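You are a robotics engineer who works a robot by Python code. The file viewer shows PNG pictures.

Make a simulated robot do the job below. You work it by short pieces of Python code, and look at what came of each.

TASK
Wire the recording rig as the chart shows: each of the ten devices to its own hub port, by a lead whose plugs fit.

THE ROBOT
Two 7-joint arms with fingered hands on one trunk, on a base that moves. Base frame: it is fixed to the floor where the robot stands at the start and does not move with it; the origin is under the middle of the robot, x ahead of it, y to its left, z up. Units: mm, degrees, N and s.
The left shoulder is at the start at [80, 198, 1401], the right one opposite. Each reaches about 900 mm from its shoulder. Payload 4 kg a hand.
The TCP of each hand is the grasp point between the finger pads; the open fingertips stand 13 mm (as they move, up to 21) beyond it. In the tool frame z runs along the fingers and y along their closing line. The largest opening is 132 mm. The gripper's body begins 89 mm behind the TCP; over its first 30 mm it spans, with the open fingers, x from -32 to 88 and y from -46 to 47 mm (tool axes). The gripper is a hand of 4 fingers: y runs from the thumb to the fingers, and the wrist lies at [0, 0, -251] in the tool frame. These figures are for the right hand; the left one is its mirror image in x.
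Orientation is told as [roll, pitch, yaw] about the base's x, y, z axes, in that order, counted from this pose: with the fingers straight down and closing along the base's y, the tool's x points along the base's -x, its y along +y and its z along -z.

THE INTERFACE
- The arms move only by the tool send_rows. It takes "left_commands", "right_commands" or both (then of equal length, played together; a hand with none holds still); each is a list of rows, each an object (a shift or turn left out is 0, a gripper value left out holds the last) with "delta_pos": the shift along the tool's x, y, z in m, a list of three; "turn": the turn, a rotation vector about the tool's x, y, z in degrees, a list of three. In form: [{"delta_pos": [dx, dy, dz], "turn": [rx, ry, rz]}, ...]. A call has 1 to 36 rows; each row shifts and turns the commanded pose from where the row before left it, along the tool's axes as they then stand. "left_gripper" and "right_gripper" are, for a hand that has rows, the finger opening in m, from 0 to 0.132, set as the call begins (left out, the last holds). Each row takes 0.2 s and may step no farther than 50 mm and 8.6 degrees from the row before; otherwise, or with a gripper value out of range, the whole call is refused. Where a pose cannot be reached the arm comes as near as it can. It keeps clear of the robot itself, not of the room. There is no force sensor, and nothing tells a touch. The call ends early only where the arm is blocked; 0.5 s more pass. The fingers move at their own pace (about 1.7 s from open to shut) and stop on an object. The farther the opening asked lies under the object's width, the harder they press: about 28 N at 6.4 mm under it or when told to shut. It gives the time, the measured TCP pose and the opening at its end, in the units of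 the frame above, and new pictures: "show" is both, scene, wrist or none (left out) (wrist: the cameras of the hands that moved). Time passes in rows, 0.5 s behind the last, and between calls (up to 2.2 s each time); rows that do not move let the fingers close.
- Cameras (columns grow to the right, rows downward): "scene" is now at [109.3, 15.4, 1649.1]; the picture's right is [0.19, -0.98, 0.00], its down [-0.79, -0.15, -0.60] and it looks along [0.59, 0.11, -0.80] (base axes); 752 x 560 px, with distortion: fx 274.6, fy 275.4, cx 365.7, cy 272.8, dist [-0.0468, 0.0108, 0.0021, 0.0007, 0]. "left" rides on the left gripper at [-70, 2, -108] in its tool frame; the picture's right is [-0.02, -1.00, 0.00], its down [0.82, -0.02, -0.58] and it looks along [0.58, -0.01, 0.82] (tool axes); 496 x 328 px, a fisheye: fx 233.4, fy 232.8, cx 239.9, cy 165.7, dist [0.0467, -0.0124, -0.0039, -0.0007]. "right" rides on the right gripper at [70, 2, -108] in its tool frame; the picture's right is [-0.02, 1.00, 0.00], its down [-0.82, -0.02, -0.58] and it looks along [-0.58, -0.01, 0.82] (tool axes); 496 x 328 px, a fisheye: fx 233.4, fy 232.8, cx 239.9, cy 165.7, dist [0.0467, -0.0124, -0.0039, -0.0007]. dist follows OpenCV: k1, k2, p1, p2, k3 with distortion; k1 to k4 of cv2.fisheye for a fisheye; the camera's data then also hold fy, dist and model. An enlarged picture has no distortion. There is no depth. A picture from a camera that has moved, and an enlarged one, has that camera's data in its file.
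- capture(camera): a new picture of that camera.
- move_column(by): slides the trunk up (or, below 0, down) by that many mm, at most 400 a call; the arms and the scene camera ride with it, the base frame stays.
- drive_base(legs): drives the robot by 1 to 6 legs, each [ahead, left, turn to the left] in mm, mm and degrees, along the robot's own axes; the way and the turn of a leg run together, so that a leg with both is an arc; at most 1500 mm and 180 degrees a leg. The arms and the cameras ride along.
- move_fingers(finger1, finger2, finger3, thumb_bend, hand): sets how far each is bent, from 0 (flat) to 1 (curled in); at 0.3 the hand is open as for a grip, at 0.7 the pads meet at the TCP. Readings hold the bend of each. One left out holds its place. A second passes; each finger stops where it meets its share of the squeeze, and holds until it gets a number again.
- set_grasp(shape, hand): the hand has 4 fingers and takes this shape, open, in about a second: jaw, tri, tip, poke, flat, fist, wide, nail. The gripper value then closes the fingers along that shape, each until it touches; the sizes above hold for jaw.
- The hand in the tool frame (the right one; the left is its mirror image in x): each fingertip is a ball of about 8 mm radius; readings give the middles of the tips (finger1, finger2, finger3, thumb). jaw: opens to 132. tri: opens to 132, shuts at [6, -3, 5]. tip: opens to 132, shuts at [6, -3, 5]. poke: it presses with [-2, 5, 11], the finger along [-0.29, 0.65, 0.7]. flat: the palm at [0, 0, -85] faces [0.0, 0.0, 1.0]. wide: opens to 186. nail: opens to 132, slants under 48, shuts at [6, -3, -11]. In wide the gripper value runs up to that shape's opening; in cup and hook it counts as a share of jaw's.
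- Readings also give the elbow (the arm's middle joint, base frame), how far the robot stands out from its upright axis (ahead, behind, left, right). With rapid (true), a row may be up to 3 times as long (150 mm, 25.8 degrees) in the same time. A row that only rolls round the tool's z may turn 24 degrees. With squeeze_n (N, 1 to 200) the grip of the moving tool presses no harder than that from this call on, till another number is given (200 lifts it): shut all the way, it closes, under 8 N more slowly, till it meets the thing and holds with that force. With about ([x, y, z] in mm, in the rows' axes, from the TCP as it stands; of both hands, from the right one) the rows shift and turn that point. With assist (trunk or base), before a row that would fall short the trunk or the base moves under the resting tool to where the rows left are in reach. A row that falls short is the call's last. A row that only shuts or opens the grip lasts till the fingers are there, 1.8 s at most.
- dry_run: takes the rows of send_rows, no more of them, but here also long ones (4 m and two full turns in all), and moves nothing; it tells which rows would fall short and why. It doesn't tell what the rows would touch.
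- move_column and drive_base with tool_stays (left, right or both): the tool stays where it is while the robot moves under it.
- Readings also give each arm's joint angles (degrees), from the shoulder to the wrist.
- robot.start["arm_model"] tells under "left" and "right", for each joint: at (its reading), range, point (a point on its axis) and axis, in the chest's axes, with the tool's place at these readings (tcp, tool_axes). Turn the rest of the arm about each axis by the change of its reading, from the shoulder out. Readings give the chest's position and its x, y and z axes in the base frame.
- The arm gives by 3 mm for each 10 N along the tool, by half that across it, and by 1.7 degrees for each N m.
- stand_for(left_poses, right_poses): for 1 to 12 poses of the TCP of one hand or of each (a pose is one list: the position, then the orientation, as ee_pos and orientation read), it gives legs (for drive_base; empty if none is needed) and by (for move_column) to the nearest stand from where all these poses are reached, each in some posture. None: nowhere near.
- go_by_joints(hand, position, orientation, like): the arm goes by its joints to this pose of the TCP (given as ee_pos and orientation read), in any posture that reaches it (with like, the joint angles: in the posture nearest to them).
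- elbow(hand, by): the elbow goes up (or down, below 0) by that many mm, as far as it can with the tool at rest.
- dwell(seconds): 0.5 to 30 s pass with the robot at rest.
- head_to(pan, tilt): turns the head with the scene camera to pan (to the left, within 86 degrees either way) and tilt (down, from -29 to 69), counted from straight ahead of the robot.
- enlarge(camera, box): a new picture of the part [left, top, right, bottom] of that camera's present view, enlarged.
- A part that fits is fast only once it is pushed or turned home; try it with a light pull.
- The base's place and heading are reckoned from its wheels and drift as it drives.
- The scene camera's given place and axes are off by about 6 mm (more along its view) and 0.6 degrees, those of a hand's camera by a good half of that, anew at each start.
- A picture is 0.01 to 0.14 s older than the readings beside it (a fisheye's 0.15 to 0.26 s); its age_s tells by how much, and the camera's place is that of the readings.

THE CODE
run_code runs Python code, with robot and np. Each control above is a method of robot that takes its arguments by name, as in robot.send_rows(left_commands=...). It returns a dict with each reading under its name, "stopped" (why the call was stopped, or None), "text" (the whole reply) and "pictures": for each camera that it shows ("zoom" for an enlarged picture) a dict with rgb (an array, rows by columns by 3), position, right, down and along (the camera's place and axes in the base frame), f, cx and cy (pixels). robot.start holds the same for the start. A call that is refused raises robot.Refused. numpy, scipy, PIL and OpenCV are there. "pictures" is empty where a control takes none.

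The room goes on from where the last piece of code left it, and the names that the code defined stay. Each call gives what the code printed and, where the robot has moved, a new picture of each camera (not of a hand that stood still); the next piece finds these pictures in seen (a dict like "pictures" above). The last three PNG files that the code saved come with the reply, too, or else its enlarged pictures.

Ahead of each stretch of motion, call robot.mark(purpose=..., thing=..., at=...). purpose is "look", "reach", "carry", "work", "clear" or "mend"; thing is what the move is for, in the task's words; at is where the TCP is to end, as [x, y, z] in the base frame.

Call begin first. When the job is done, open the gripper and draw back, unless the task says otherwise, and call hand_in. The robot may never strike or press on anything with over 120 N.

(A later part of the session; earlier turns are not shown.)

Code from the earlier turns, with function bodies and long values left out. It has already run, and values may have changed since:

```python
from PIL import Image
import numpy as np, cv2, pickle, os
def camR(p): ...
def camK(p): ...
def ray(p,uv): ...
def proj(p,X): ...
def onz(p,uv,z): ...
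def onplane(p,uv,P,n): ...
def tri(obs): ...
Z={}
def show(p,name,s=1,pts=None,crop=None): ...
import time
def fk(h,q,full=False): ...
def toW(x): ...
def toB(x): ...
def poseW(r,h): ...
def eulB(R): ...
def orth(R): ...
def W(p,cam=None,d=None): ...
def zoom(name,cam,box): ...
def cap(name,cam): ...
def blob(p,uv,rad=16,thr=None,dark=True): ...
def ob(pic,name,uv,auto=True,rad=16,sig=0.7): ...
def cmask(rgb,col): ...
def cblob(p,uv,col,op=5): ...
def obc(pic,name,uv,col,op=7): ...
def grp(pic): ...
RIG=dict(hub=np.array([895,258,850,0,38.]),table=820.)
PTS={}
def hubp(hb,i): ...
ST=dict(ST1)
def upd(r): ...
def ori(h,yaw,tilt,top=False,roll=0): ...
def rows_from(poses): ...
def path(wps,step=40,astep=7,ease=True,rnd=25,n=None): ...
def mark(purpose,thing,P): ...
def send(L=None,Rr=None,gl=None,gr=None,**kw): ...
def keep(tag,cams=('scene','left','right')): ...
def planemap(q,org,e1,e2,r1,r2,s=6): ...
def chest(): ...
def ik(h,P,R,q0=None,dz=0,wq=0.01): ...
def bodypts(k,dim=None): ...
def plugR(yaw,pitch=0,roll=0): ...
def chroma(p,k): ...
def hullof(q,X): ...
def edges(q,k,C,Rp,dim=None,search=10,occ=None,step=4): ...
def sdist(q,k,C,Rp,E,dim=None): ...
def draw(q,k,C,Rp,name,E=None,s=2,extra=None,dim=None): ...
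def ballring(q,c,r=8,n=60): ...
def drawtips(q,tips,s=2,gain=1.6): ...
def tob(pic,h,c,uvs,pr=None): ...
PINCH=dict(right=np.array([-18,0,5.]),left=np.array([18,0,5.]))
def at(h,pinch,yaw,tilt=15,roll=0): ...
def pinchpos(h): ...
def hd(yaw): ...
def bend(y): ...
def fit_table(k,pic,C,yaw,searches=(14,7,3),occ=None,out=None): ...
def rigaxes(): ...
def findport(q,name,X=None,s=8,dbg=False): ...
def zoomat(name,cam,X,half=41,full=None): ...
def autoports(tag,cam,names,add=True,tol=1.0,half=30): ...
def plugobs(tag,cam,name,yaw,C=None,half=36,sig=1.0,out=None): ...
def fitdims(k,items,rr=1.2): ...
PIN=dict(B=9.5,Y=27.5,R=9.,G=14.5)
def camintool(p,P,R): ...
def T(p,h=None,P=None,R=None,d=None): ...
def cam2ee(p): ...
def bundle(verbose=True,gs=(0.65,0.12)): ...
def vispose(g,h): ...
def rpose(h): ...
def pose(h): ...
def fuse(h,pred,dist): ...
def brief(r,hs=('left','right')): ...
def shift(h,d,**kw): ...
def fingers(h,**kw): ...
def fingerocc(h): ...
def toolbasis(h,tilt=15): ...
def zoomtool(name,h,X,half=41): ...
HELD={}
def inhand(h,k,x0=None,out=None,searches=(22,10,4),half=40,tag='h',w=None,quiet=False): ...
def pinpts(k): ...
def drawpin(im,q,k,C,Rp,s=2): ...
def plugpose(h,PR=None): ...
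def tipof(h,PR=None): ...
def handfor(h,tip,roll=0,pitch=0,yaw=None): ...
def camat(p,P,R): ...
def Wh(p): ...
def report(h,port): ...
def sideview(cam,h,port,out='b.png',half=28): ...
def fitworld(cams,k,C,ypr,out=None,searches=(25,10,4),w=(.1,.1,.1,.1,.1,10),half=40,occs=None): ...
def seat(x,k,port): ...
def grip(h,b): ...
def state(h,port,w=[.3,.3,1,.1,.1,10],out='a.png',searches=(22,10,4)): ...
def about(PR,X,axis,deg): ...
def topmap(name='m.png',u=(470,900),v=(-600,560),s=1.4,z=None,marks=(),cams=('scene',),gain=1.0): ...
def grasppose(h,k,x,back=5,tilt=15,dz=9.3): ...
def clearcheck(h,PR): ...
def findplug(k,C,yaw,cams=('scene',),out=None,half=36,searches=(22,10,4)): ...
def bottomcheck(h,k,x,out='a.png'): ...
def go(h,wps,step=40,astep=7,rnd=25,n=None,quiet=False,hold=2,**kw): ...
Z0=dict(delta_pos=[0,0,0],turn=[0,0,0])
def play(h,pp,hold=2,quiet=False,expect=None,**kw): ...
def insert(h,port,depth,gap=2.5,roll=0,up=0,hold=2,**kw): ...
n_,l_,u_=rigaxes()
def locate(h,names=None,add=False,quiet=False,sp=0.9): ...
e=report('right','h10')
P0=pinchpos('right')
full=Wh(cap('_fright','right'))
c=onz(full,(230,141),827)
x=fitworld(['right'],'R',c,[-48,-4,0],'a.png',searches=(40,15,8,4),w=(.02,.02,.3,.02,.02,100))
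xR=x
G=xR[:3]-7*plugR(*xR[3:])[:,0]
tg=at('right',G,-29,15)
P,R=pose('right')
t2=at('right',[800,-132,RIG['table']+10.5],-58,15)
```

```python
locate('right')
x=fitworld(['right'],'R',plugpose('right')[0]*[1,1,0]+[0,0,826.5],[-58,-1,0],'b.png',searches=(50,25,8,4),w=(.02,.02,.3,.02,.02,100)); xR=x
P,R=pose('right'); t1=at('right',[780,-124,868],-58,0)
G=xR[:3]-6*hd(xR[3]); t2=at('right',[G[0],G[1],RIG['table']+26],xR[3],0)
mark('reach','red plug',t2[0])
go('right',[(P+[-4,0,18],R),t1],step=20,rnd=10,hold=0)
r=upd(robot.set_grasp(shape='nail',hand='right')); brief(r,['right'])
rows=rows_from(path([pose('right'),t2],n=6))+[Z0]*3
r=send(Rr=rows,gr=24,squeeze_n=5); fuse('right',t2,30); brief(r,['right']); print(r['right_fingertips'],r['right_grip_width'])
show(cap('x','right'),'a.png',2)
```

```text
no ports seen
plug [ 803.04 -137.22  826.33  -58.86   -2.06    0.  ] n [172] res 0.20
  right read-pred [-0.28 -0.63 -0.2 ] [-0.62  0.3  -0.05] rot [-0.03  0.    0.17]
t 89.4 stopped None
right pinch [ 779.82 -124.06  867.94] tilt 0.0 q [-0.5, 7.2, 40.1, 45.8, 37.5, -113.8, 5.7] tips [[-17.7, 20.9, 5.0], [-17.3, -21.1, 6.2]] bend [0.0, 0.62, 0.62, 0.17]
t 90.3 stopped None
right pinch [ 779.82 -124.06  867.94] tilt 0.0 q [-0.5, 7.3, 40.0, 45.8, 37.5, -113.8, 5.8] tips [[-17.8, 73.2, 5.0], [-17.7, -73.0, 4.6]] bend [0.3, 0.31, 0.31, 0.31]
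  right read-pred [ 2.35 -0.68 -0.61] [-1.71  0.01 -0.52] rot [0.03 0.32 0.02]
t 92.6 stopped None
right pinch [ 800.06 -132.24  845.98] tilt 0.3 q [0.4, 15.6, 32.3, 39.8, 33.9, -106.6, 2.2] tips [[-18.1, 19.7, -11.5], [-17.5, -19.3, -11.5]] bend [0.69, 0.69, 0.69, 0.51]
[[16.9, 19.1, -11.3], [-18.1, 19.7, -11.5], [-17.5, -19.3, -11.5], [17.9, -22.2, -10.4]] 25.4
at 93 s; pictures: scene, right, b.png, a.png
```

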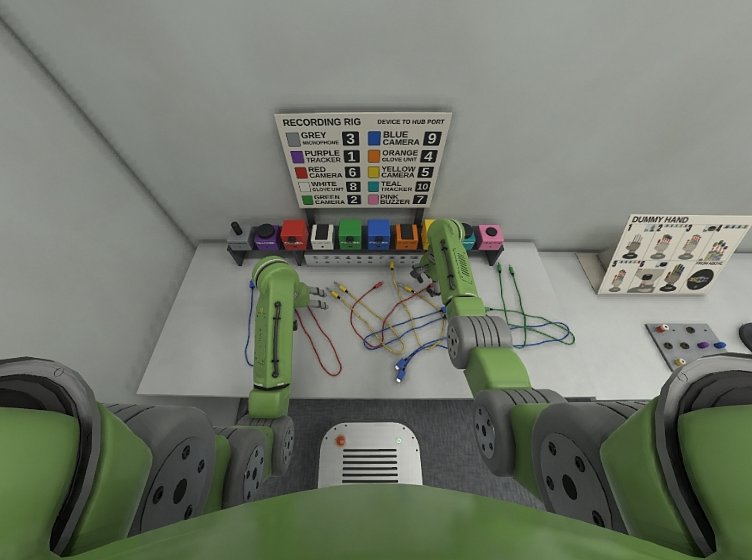

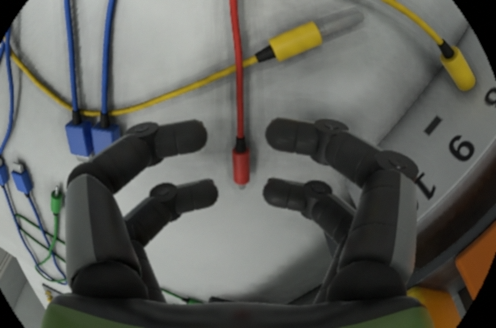

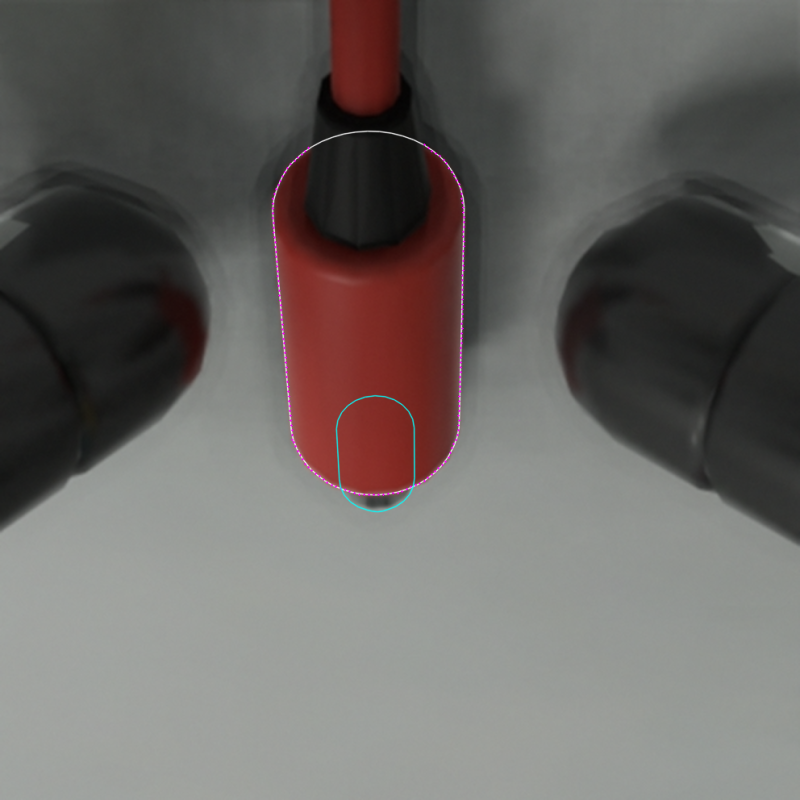

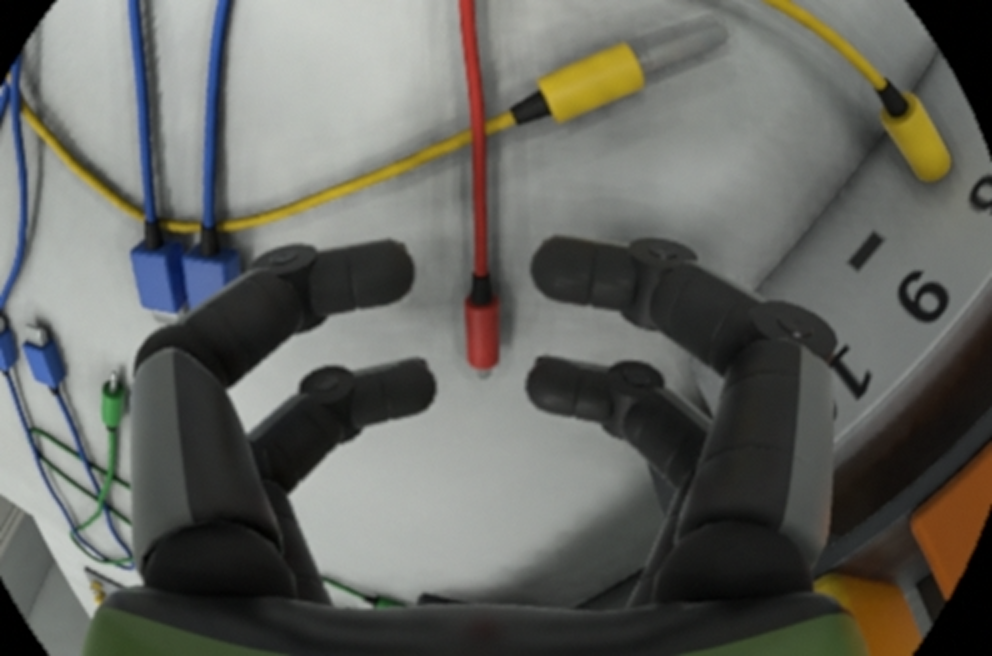

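```python
q=zoomtool('r_n','right',np.array([0,28,-12.]),55); Image.fromarray(drawtips(q,ST['right_fingertips'][:2],2,1.8)).save('a.png')
qf=T(Z['x']); q2=dict(qf); q2['position']=qf['position']+[36,0,0]
print('distal cap',tri([(qf,(665/2,251/2)),(q2,(637/2,375/2))]),'middle',onplane(qf,(797/2,323/2),[28.7,0,0],[1,0,0]))
locate('left',quiet=True); locate('right'); P,R=pose('right')
q=Wh(zoomat('l_x','left',P+R@[0,0,-11],20,Wh(cap('_fleft','left'))))
Image.fromarray(drawtips(q,[P+R@np.array(t) for t in ST['right_fingertips']],2,1.6)).save('b.png')
```

```text
distal cap (array([ 26.74,  41.41, -17.92]), [0.2, 0.2]) middle [ 28.7   56.46 -49.09]
locate ['h9'] corr [-0.26 -0.03 -0.31 -0.    0.    0.  ] +- [0.7  0.19 0.61] max res 0.0
Traceback (most recent call last):
  File "code84", line 6, in <module>
    q=Wh(zoomat('l_x','left',P+R@[0,0,-11],20,Wh(cap('_fleft','left'))))
  File "code35", line 5, in Wh
    def Wh(p): return camat(p,*pose(p['cam'])) if p['cam']!='scene' else W(p)
                                                  ~^^^^^^^
TypeError: 'NoneType' object is not subscriptable
at 93 s; pictures: a.png
```

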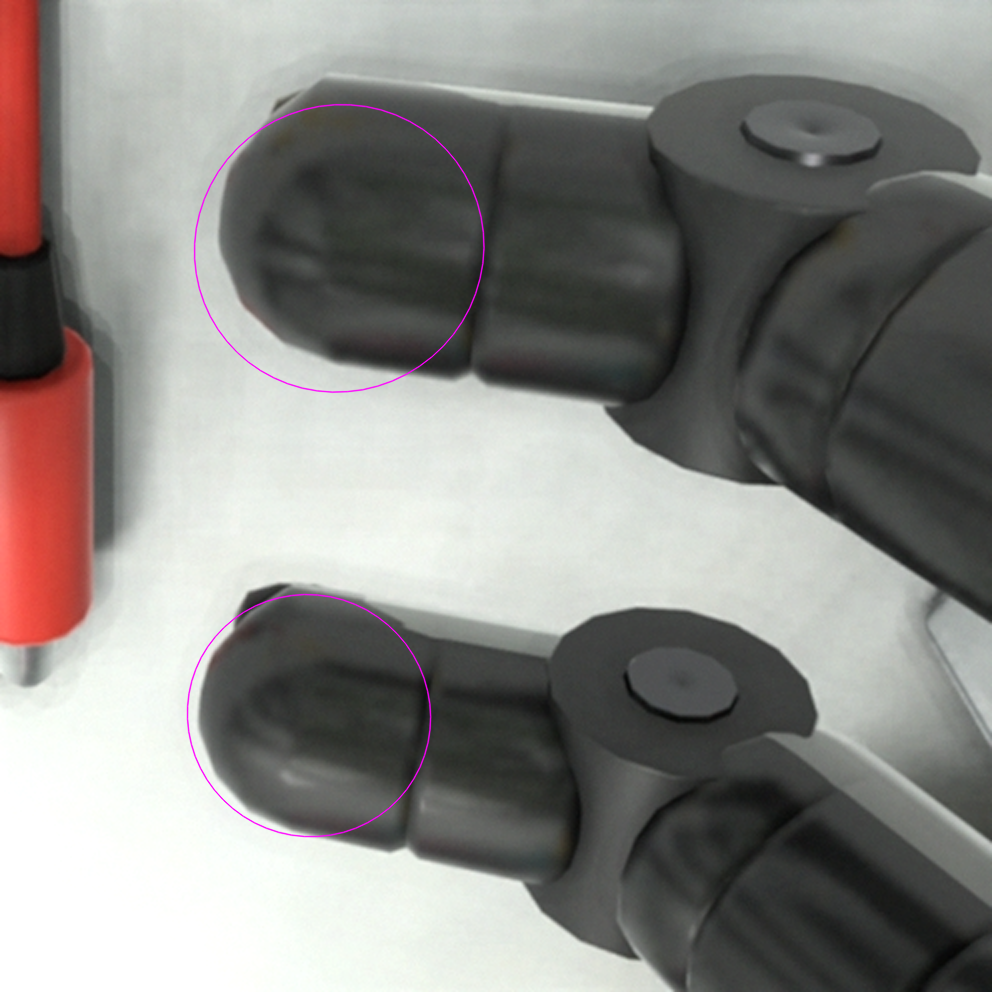

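```python
MODE=dict(right='nail',left='jaw')
def setmode(h,m):
    MODE[h]=m; PINCH[h]=np.array([-18. if h=='right' else 18.,0,-11.3 if m=='nail' else 5.])
setmode('right','nail')
def toolbasis(h): return ori(h,0,0 if MODE[h]=='nail' else 15).T
def fingerocc(h):
    tips=np.array(ST[h+'_fingertips'],float); dv=(0.95,-0.3) if MODE[h]=='nail' else (0.68,-0.73)
    sg=np.array([1,1,-1,-1.]); cc=np.concatenate([tips+t*np.c_[np.zeros(4),sg*dv[0],np.full(4,dv[1])] for t in(0,6,12,20)])
    def occ(o,x):
        d=x-o; L=np.linalg.norm(d); d=d/L; s=(cc-o)@d
        return bool(np.any((np.linalg.norm(cc-o-s[:,None]*d,axis=1)<8.9)&(s<L+6)))
    return occ
x=fitworld(['right'],'R',xR[:3],xR[3:],None,searches=(25,8,4),w=(.02,.02,3,.02,.3,100))
G=x[:3]-6*hd(x[3]); G[2]=RIG['table']+9.0; tg=at('right',G,x[3],0); mark('reach','red plug',tg[0])
go('right',[tg],step=12); locate('right'); print('height',pinchpos('right')[2]-RIG['table'])
bottomcheck('right','R',x)
```

```text
plug [ 803.34 -137.24  826.72  -58.68   -0.66    0.  ] n [183] res 0.16
  right read-pred [ 1.66 -0.33 -1.01] [-0.71 -0.28 -1.35] rot [ 0.07 -0.17 -0.25]
t 94.1 stopped None
right pinch [ 800.33 -132.31  828.79] tilt 0.2 q [0.4, 18.9, 26.3, 37.1, 30.2, -98.5, -1.5] tips [[-18.3, 19.5, -11.3], [-17.8, -19.9, -11.1]] bend [0.68, 0.68, 0.68, 0.52]
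locate ['h9', 'h10'] corr [-0.78  0.11  0.56  0.06 -0.01 -0.02] +- [0.39 0.15 0.27] max res 1.5
height 9.022433585396357
expected [ 6.26  0.65 -2.61]
in hand [ 5.29 -0.49 -1.79  0.17 -1.7   0.  ] +- [0.13 0.01 0.14 0.06 0.27 0.1 ] n 204 res 0.17
at 94 s; pictures: scene, right, a.png
```

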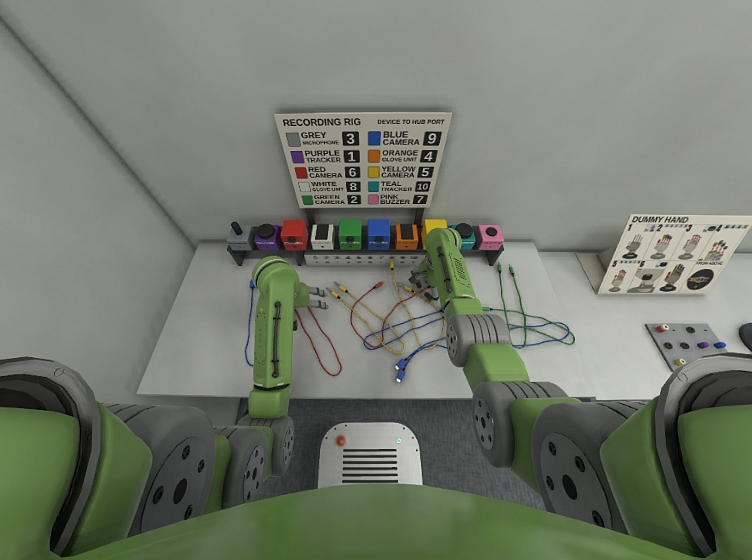

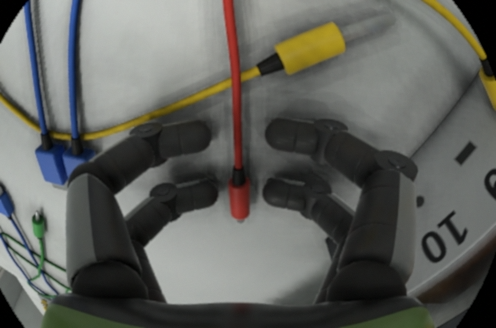

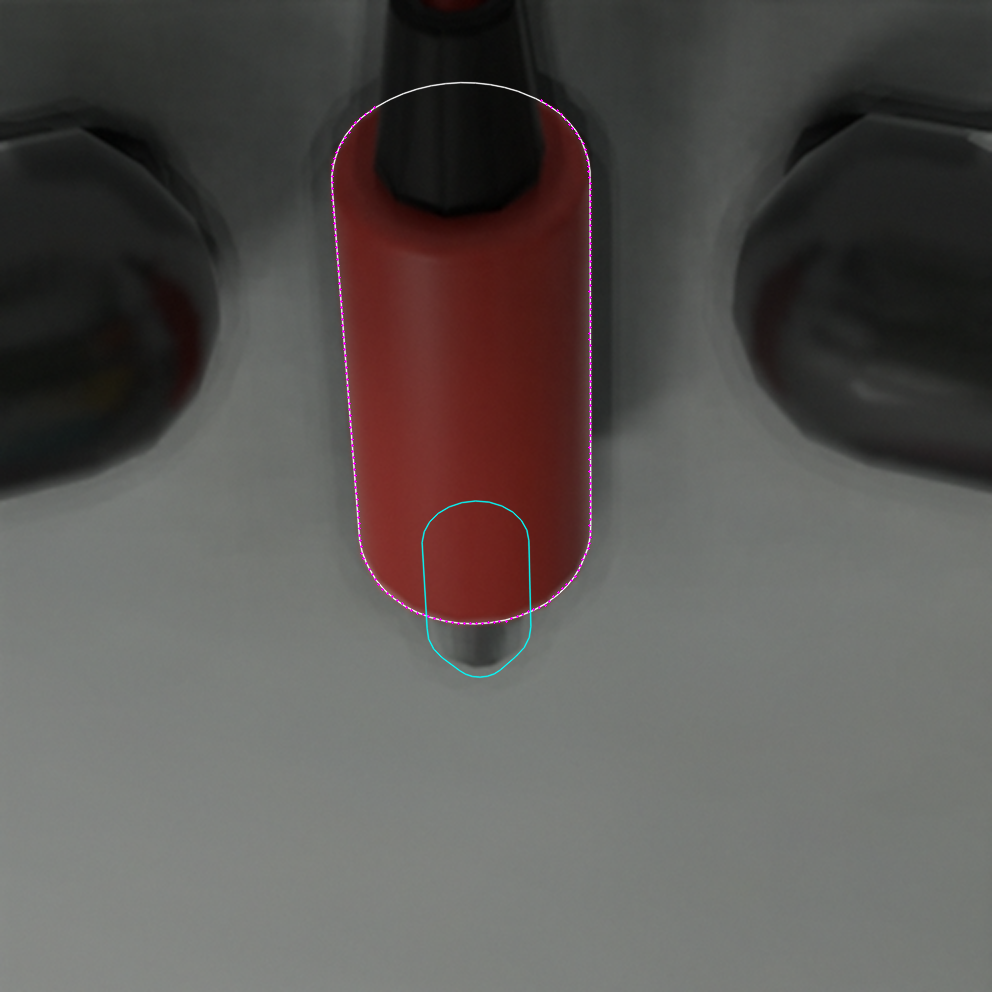

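```python
PIN['R']=8.3
def shut(h,sq,g=0,n=1):
    r=send(L=[Z0]*n,gl=g,squeeze_n=sq) if h=='left' else send(Rr=[Z0]*n,gr=g,squeeze_n=sq)
    print('t',r['time'],'w',r[h+'_grip_width'],r[h+'_fingertips']); return r
shut('right',5)
x=inhand('right','R',None,out='a.png',searches=(30,10,4),w=[.1,.1,1,.1,.3,10])
```

```text
t 95.8 w 2.0 [[17.5, 6.0, -10.3], [-17.8, 12.3, -11.4], [-17.3, -12.5, -11.5], [18.3, -9.3, -10.3]]
in hand [ 5.32  0.05 -2.08  2.32  2.35  0.  ] +- [0.25 0.01 0.28 0.08 0.53 0.1 ] n 126 res 0.21
at 96 s; pictures: scene, right, a.png
```

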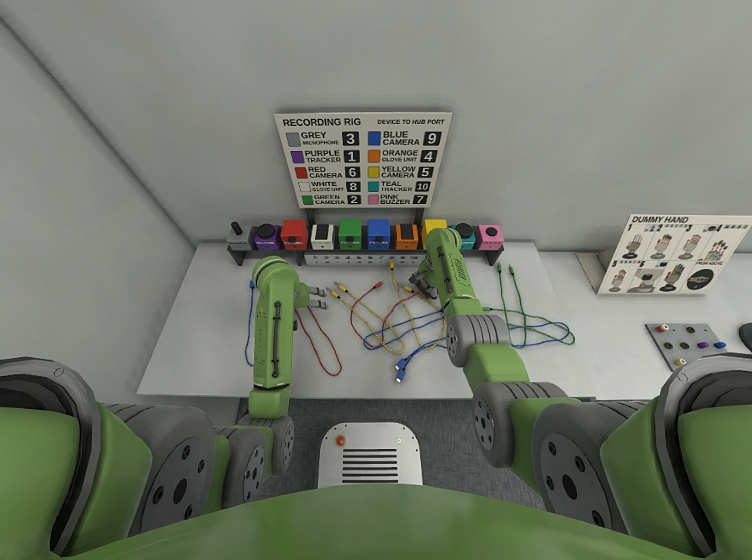

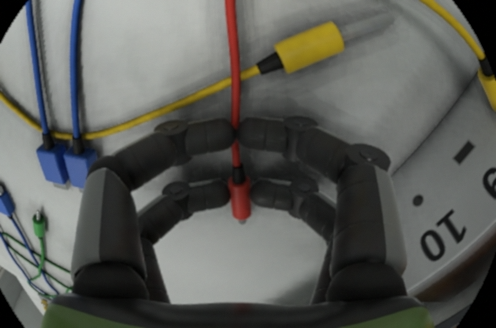

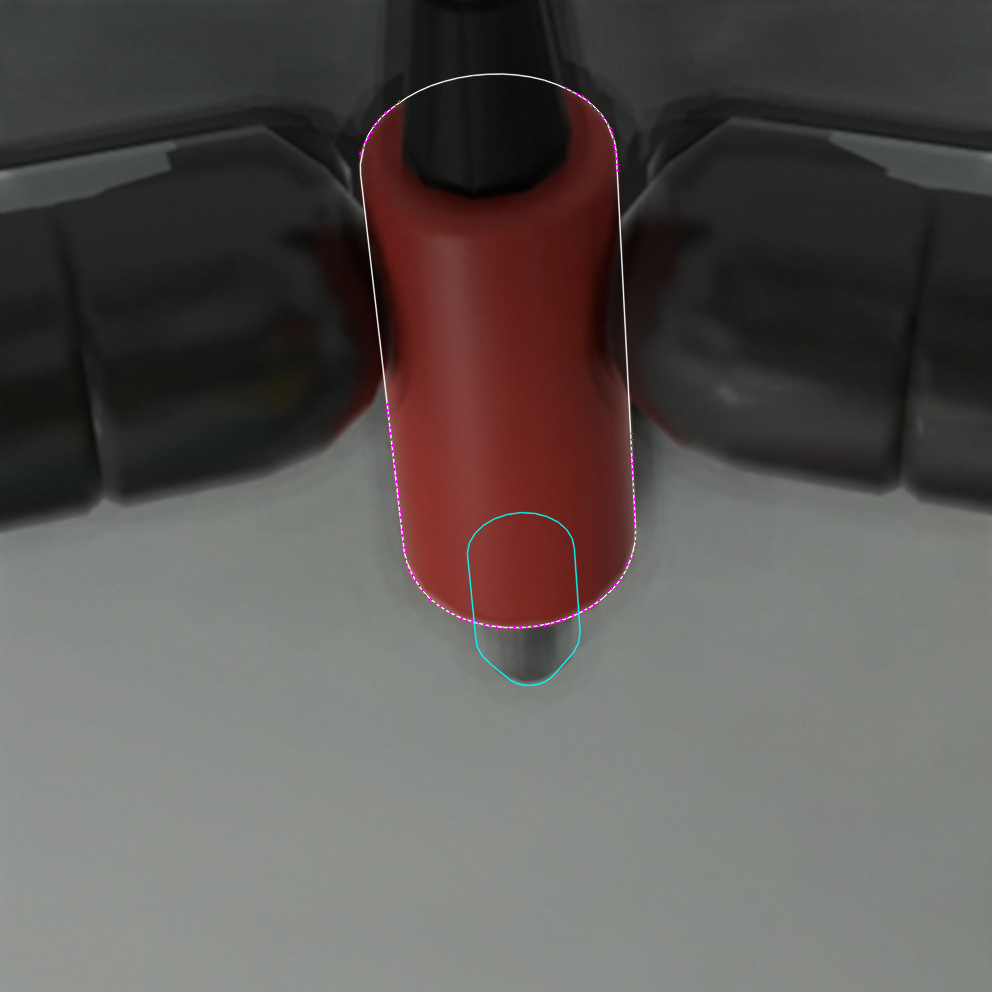

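```python
t0=time.time(); p=cap('x','right'); t1=time.time(); zoom('_t','right',[200,150,280,230]); t2=time.time(); locate('right'); t3=time.time(); inhand('right','R',None,searches=(10,4),w=[.1,.1,1,.1,.3,10]); t4=time.time()
print(t1-t0,t2-t1,t3-t2,t4-t3)
P,R=pose('right'); tg=handfor('right',PTS['teal']-8*n_); print(tg[0])
pp=path([(P,R),(P+[0,0,16],R)],step=8,ease=False)[:-1]+path([(P+[0,0,16],R),(P+[4,-6,45],R),(tg[0]+[-22,6,2],tg[1]),tg],step=26,astep=7)
print(len(pp),robot.dry_run(right_commands=rows_from(pp))['text'])
print(ik('right',*tg))
```

```text
locate ['h9', 'h10'] corr [ 0.92  0.42  0.63  0.01 -0.   -0.01] +- [0.37 0.14 0.26] max res 0.2
in hand [ 5.28  0.06 -2.04  2.33  2.32  0.  ] +- [0.25 0.01 0.28 0.09 0.52 0.1 ] n 126 res 0.18
1.1859080791473389 1.9251189231872559 3.559688091278076 2.4843695163726807
[ 827.36 -223.83  929.89]
15 every row is in reach
right fingertips at the last pose, as now bent (base frame): [[837.0, -58.0, 940.0], [872.0, -47.0, 940.0], [876.0, -70.0, 940.0], [840.0, -73.0, 940.0]]
(array([  11.22,   31.47,   26.22,   36.41,   39.75, -118.78,  -58.13]), np.float64(0.0024827029592922947))
at 96 s; pictures: scene, 870_zoom.png, 871_zoom.png, 873_zoom.png
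```

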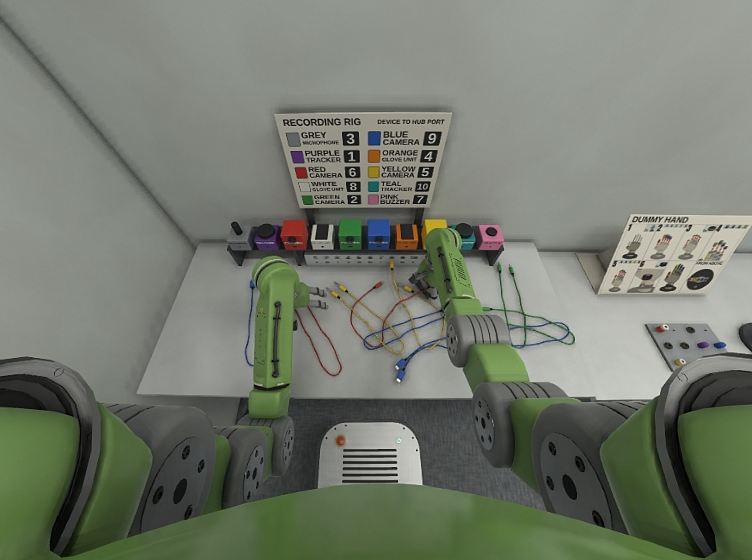

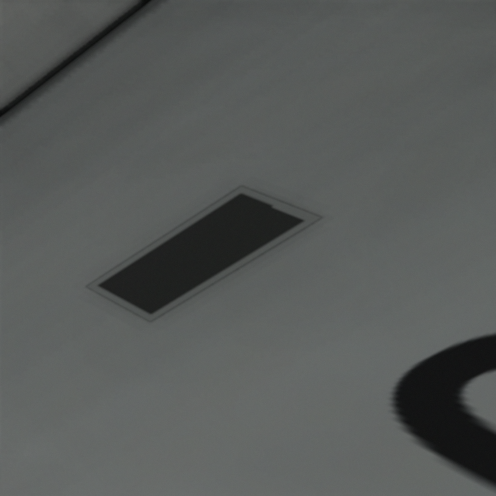

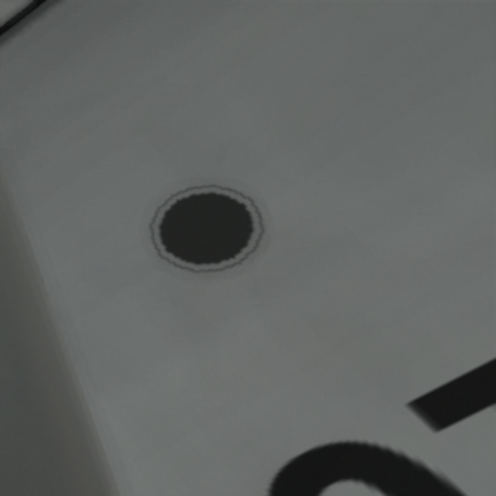

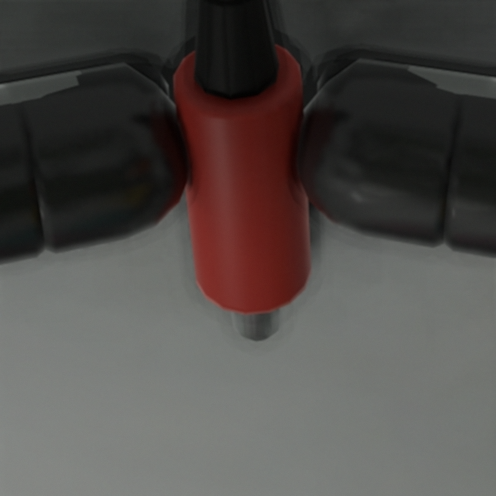

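```python
mark('carry','red plug to the teal tracker',tg[0])
play('right',pp,hold=2)
print(ST['right_fingertips'])
x=inhand('right','R',None,out='a.png',searches=(40,20,8,4),w=[.1,.1,1,.1,.3,10]); locate('right',['teal','yellow','pink','orange']); report('right','teal')
```

```text
right read-pred [ 1.21  0.32 -1.29] [-0.11  1.67 -1.82] rot [-0.16 -0.    0.04]
t 99.8 stopped None
right pinch [ 846.17 -224.04  939.36] tilt 2.3 q [11.3, 30.9, 25.5, 38.4, 40.1, -119.5, -57.9] tips [[-17.8, 12.3, -11.4], [-17.3, -12.5, -11.5]] bend [0.75, 0.73, 0.73, 0.61]
[[17.5, 6.0, -10.3], [-17.8, 12.3, -11.4], [-17.3, -12.5, -11.5], [18.3, -9.3, -10.3]]
in hand [ 5.57  0.01 -2.19  2.71  0.99  0.  ] +- [0.27 0.01 0.3  0.09 0.53 0.1 ] n 123 res 0.22
locate ['teal', 'orange'] corr [-0.79 -0.31  0.21  0.03 -0.   -0.01] +- [0.22 0.11 0.21] max res 0.2
tip-port (in,left,up) [-8.13  0.51 -1.55] yaw 0.4 pitch -1.3 roll -0.1
at 100 s; pictures: scene, right, a.png
```

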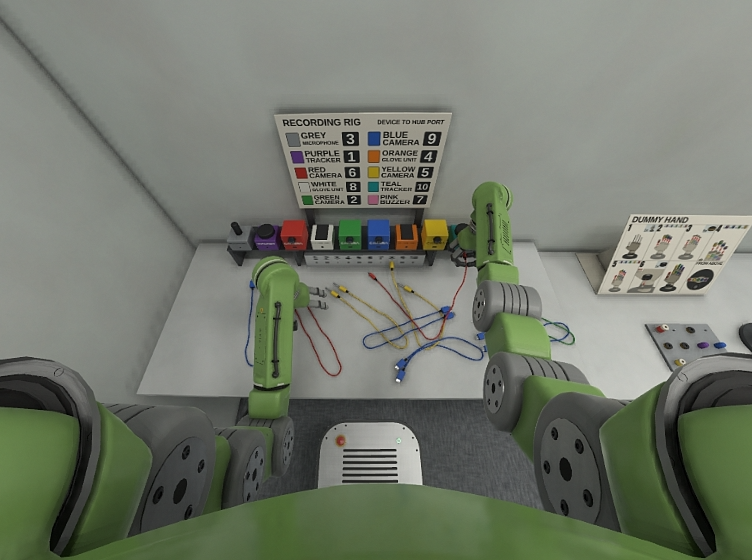

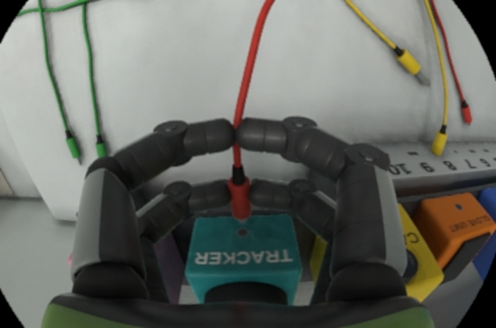

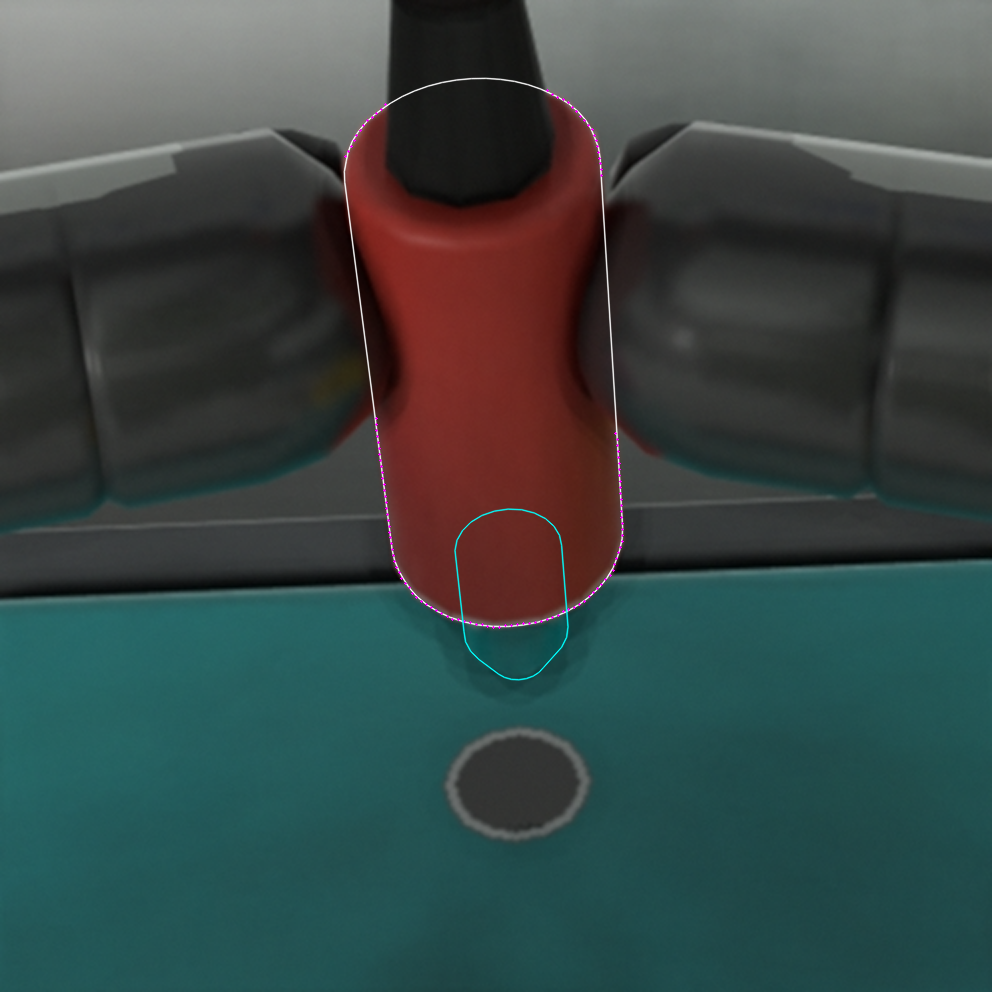

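```python
def state(h,port,w=[.1,.1,1,.1,.3,10],out='a.png',searches=(25,8,4),names=None):
    x=inhand(h,HELD[h][0],out=out,w=w,searches=searches); locate(h,names); e=report(h,port); print('pinch',pinchpos(h),'tips',ST[h+'_fingertips']); return e
tg=handfor('right',PTS['teal']-2.5*n_); mark('work','red plug into the teal tracker',handfor('right',PTS['teal']+8*n_)[0])
go('right',[tg],n=2,hold=3,squeeze_n=24)
state('right','teal',names=['teal','orange','h9','h10','h7'])
```

```text
right read-pred [0.75 0.02 0.3 ] [-0.87  0.1  -0.66] rot [-0.15 -0.09  0.37]
t 100.8 stopped None
right pinch [ 850.91 -224.58  940.45] tilt 0.9 q [11.4, 31.1, 25.0, 38.9, 39.4, -117.9, -58.8] tips [[-17.7, 11.0, -12.7], [-18.2, -10.8, -12.1]] bend [0.77, 0.74, 0.74, 0.86]
in hand [ 5.33  0.01 -1.47  2.25  0.45  0.  ] +- [0.35 0.02 0.38 0.09 0.64 0.1 ] n 106 res 0.20
locate ['orange', 'h9', 'h10', 'h7'] corr [ 0.21 -0.08  0.38  0.04  0.02 -0.  ] +- [0.29 0.28 0.29] max res 0.4
tip-port (in,left,up) [-2.55  0.1   0.89] yaw -0.1 pitch -0.5 roll -0.1
pinch [ 851.12 -224.66  940.82] tips [[18.1, 4.5, -12.0], [-17.7, 11.0, -12.7], [-18.2, -10.8, -12.1], [18.1, -7.2, -10.5]]
at 102 s; pictures: scene, right, a.png
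```

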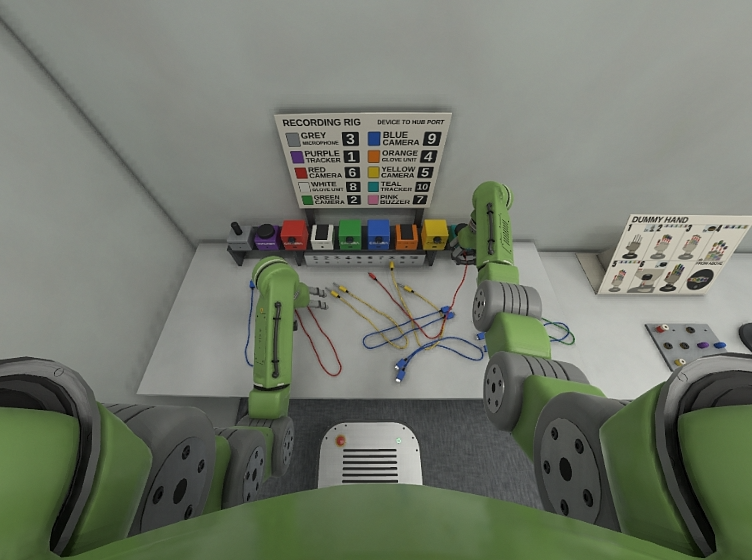

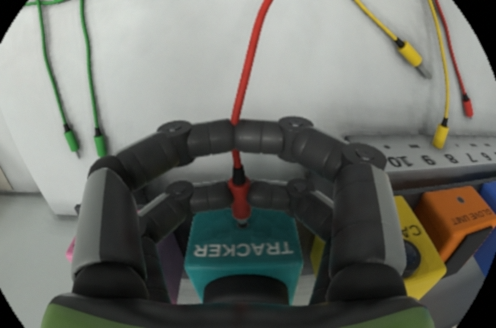

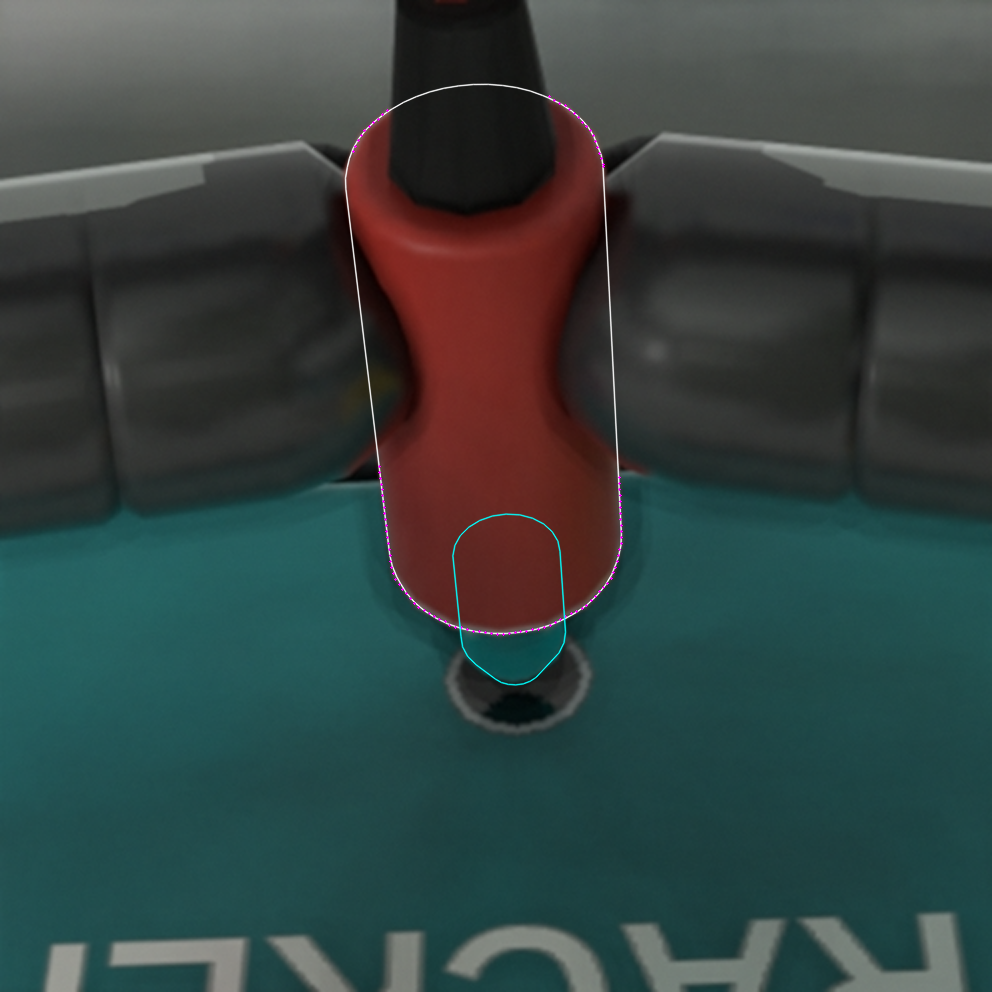

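```python
P0=pinchpos('right'); P,R=pose('right'); d=np.array([0,0,-0.5])
pp=[(P,R)]+path([(P+d+1.5*n_,R),(P+d+(2.5+8.3+3.5)*n_,R)],n=5,ease=False)
play('right',pp,hold=3,expect=(P+d+11*n_,R))
state('right','teal',names=['orange','h9','h10','h7','h6','pink']); print('moved',pinchpos('right')-P0,'chest',ST['chest axes'][2])
```

```text
right read-pred [ 2.48 -0.47  0.09] [ 1.4  -0.51  0.35] rot [-0.1  -0.16 -0.02]
t 105.5 stopped None
right pinch [ 862.94 -225.    940.47] tilt 0.8 q [11.1, 36.3, 21.0, 35.4, 37.4, -114.3, -60.4] tips [[-17.7, 11.0, -12.7], [-18.2, -10.8, -12.1]] bend [0.77, 0.74, 0.74, 0.86]
in hand [ 4.49 -0.03 -2.52  0.65  1.1   0.  ] +- [0.36 0.02 0.41 0.09 0.7  0.1 ] n 104 res 0.27
locate ['orange', 'h9', 'h10', 'h7', 'h6'] corr [0.23 0.45 0.04 0.04 0.02 0.02] +- [0.26 0.25 0.28] max res 0.4
tip-port (in,left,up) [ 8.64 -0.23 -0.16] yaw -1.7 pitch 0.3 roll -0.2
pinch [ 863.18 -224.54  940.5 ] tips [[18.1, 4.5, -12.0], [-17.7, 11.0, -12.7], [-18.2, -10.8, -12.1], [18.1, -7.2, -10.5]]
moved [12.05  0.12 -0.32] chest [0.0009, -0.0002, 1.0]
at 106 s; pictures: scene, right, a.png
```

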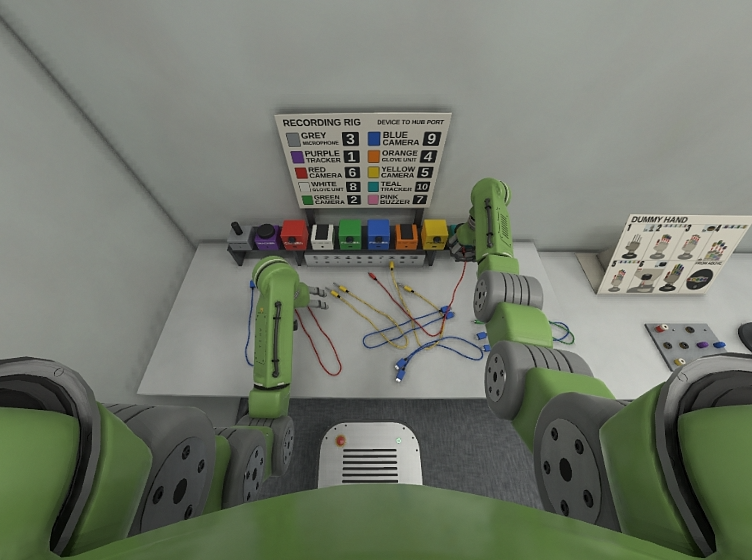

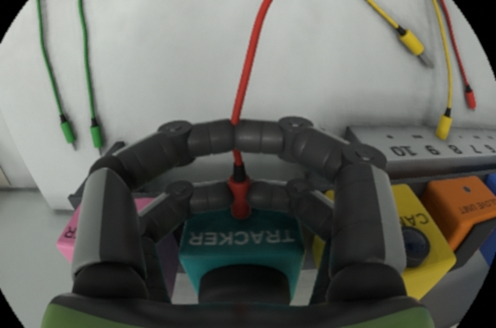

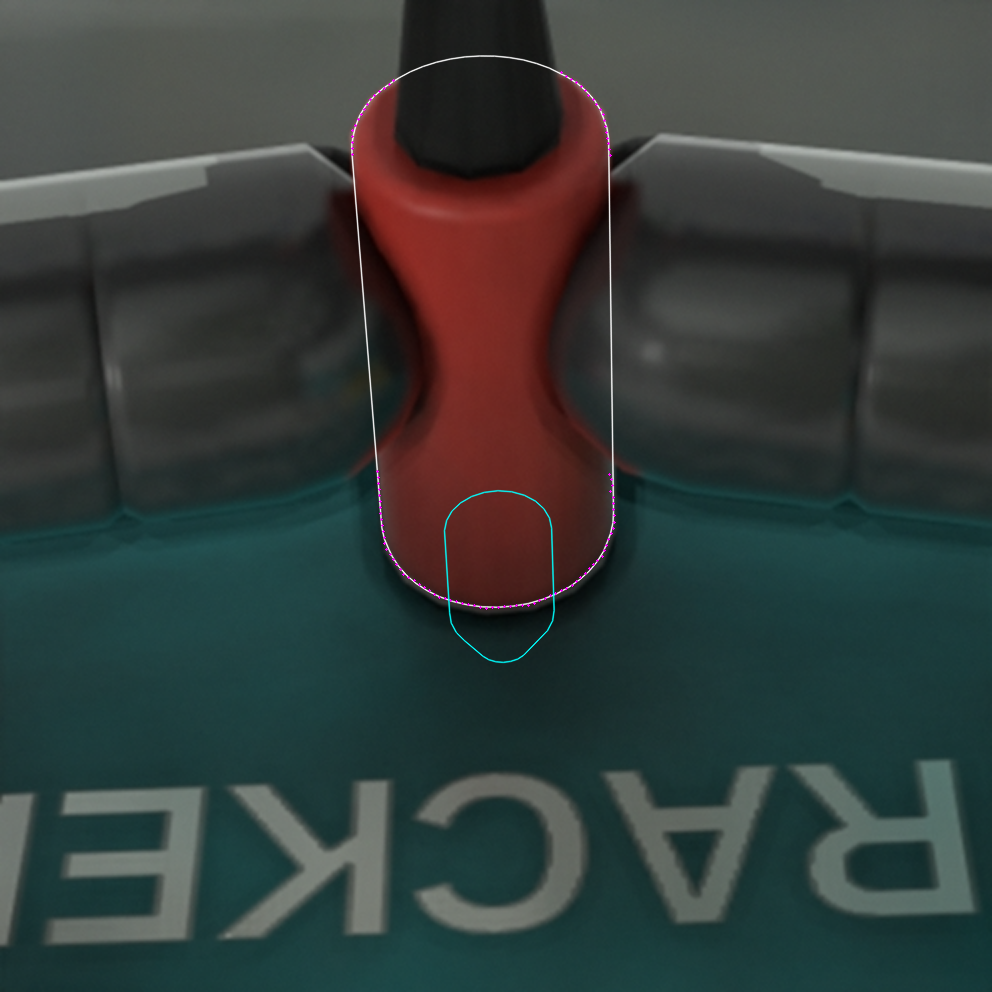

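```python
p=cap('s','scene'); show(p,'a.png',s=1.6)
topmap('b.png')
```

```text
at 106 s; pictures: a.png, b.png
```

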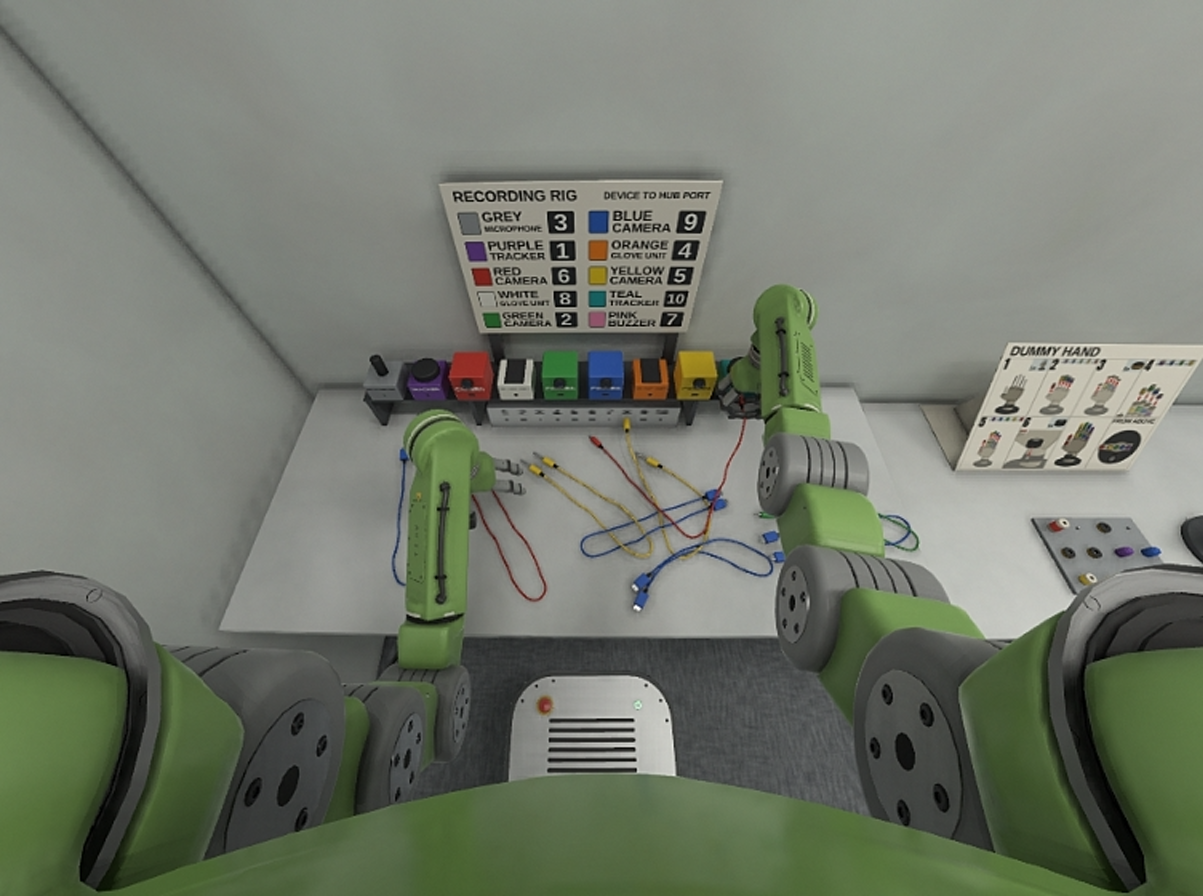

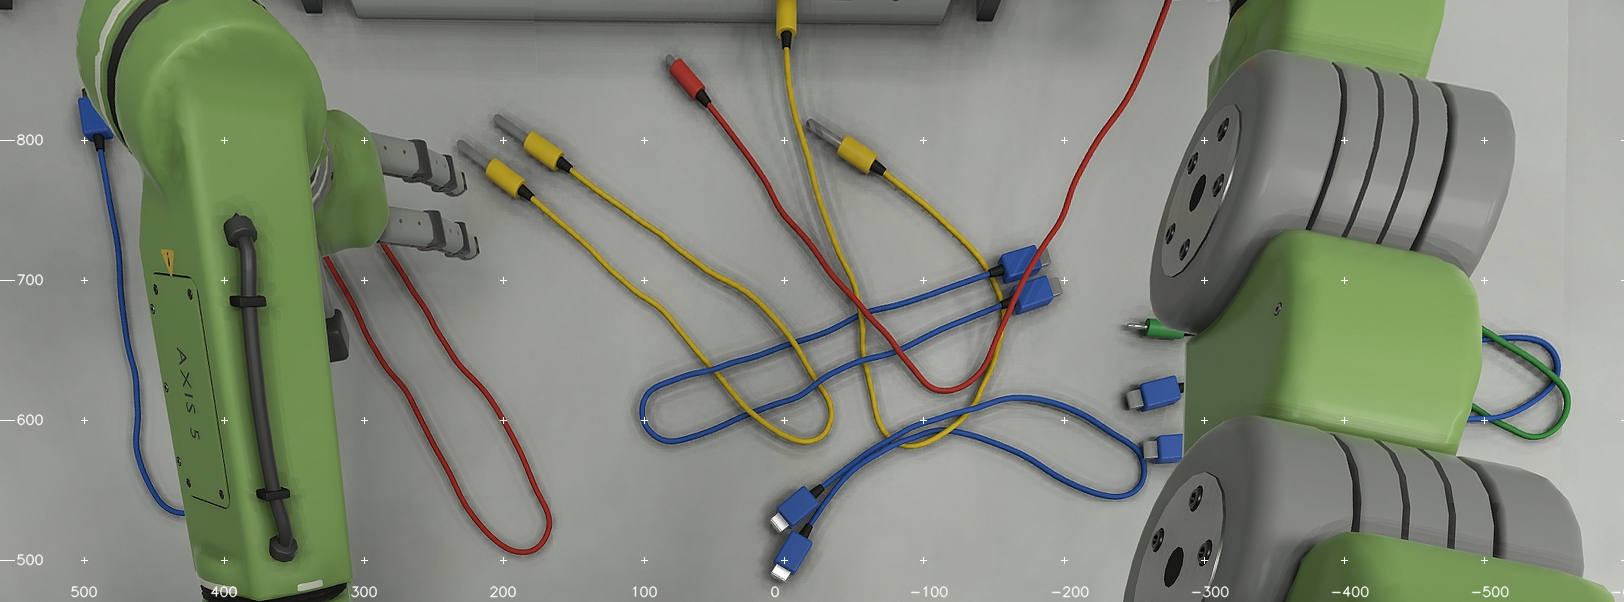

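```python
P,R=pose('right'); print(P, ST['chest axes'], ST['chest position'])
mark('work','red lead plug in the teal tracker: light pull',P-2*n_)
pp=[(P,R),(P-2.5*n_,R),(P-4.8*n_,R)]
r=play('right',pp,hold=2,expect=(P-0.3*n_,R))
print(ST['chest axes'], ST['chest position'])
e=state('right','teal',names=['yellow','pink','orange','h9','h10','h7','h6'])
```

```text
[ 845.05 -223.62  929.44] [[0.982, 0.1891, -0.0009], [-0.1891, 0.982, 0.0003], [0.0009, -0.0002, 1.0]] [195.1, 123.8, 1398.4]
  right read-pred [ 1.23 -0.52  0.36] [ 0.19 -0.56  0.58] rot [ 0.05 -0.02 -0.04]
t 106.4 stopped None
right pinch [ 863.18 -224.79  940.71] tilt 0.8 q [11.1, 34.9, 22.3, 36.3, 38.1, -115.4, -59.8] tips [[-17.7, 11.0, -12.7], [-18.2, -10.8, -12.1]] bend [0.77, 0.74, 0.74, 0.86]
[[0.9819, 0.1894, -0.0031], [-0.1894, 0.9819, 0.0006], [0.0031, 0.0, 1.0]] [198.0, 124.1, 1399.6]
in hand [ 4.97 -0.02 -2.61  0.58  0.64  0.  ] +- [0.35 0.02 0.4  0.09 0.68 0.1 ] n 106 res 0.32
locate ['orange', 'h9', 'h10', 'h7', 'h6'] corr [-0.29  0.43  0.11  0.04  0.01  0.02] +- [0.26 0.25 0.28] max res 0.3
tip-port (in,left,up) [ 8.83 -0.1  -0.12] yaw -1.8 pitch -0.1 roll -0.1
pinch [ 862.89 -224.36  940.81] tips [[18.1, 4.5, -12.0], [-17.7, 11.0, -12.7], [-18.2, -10.8, -12.1], [18.2, -5.7, -11.1]]
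at 106 s; pictures: scene, a.png
```

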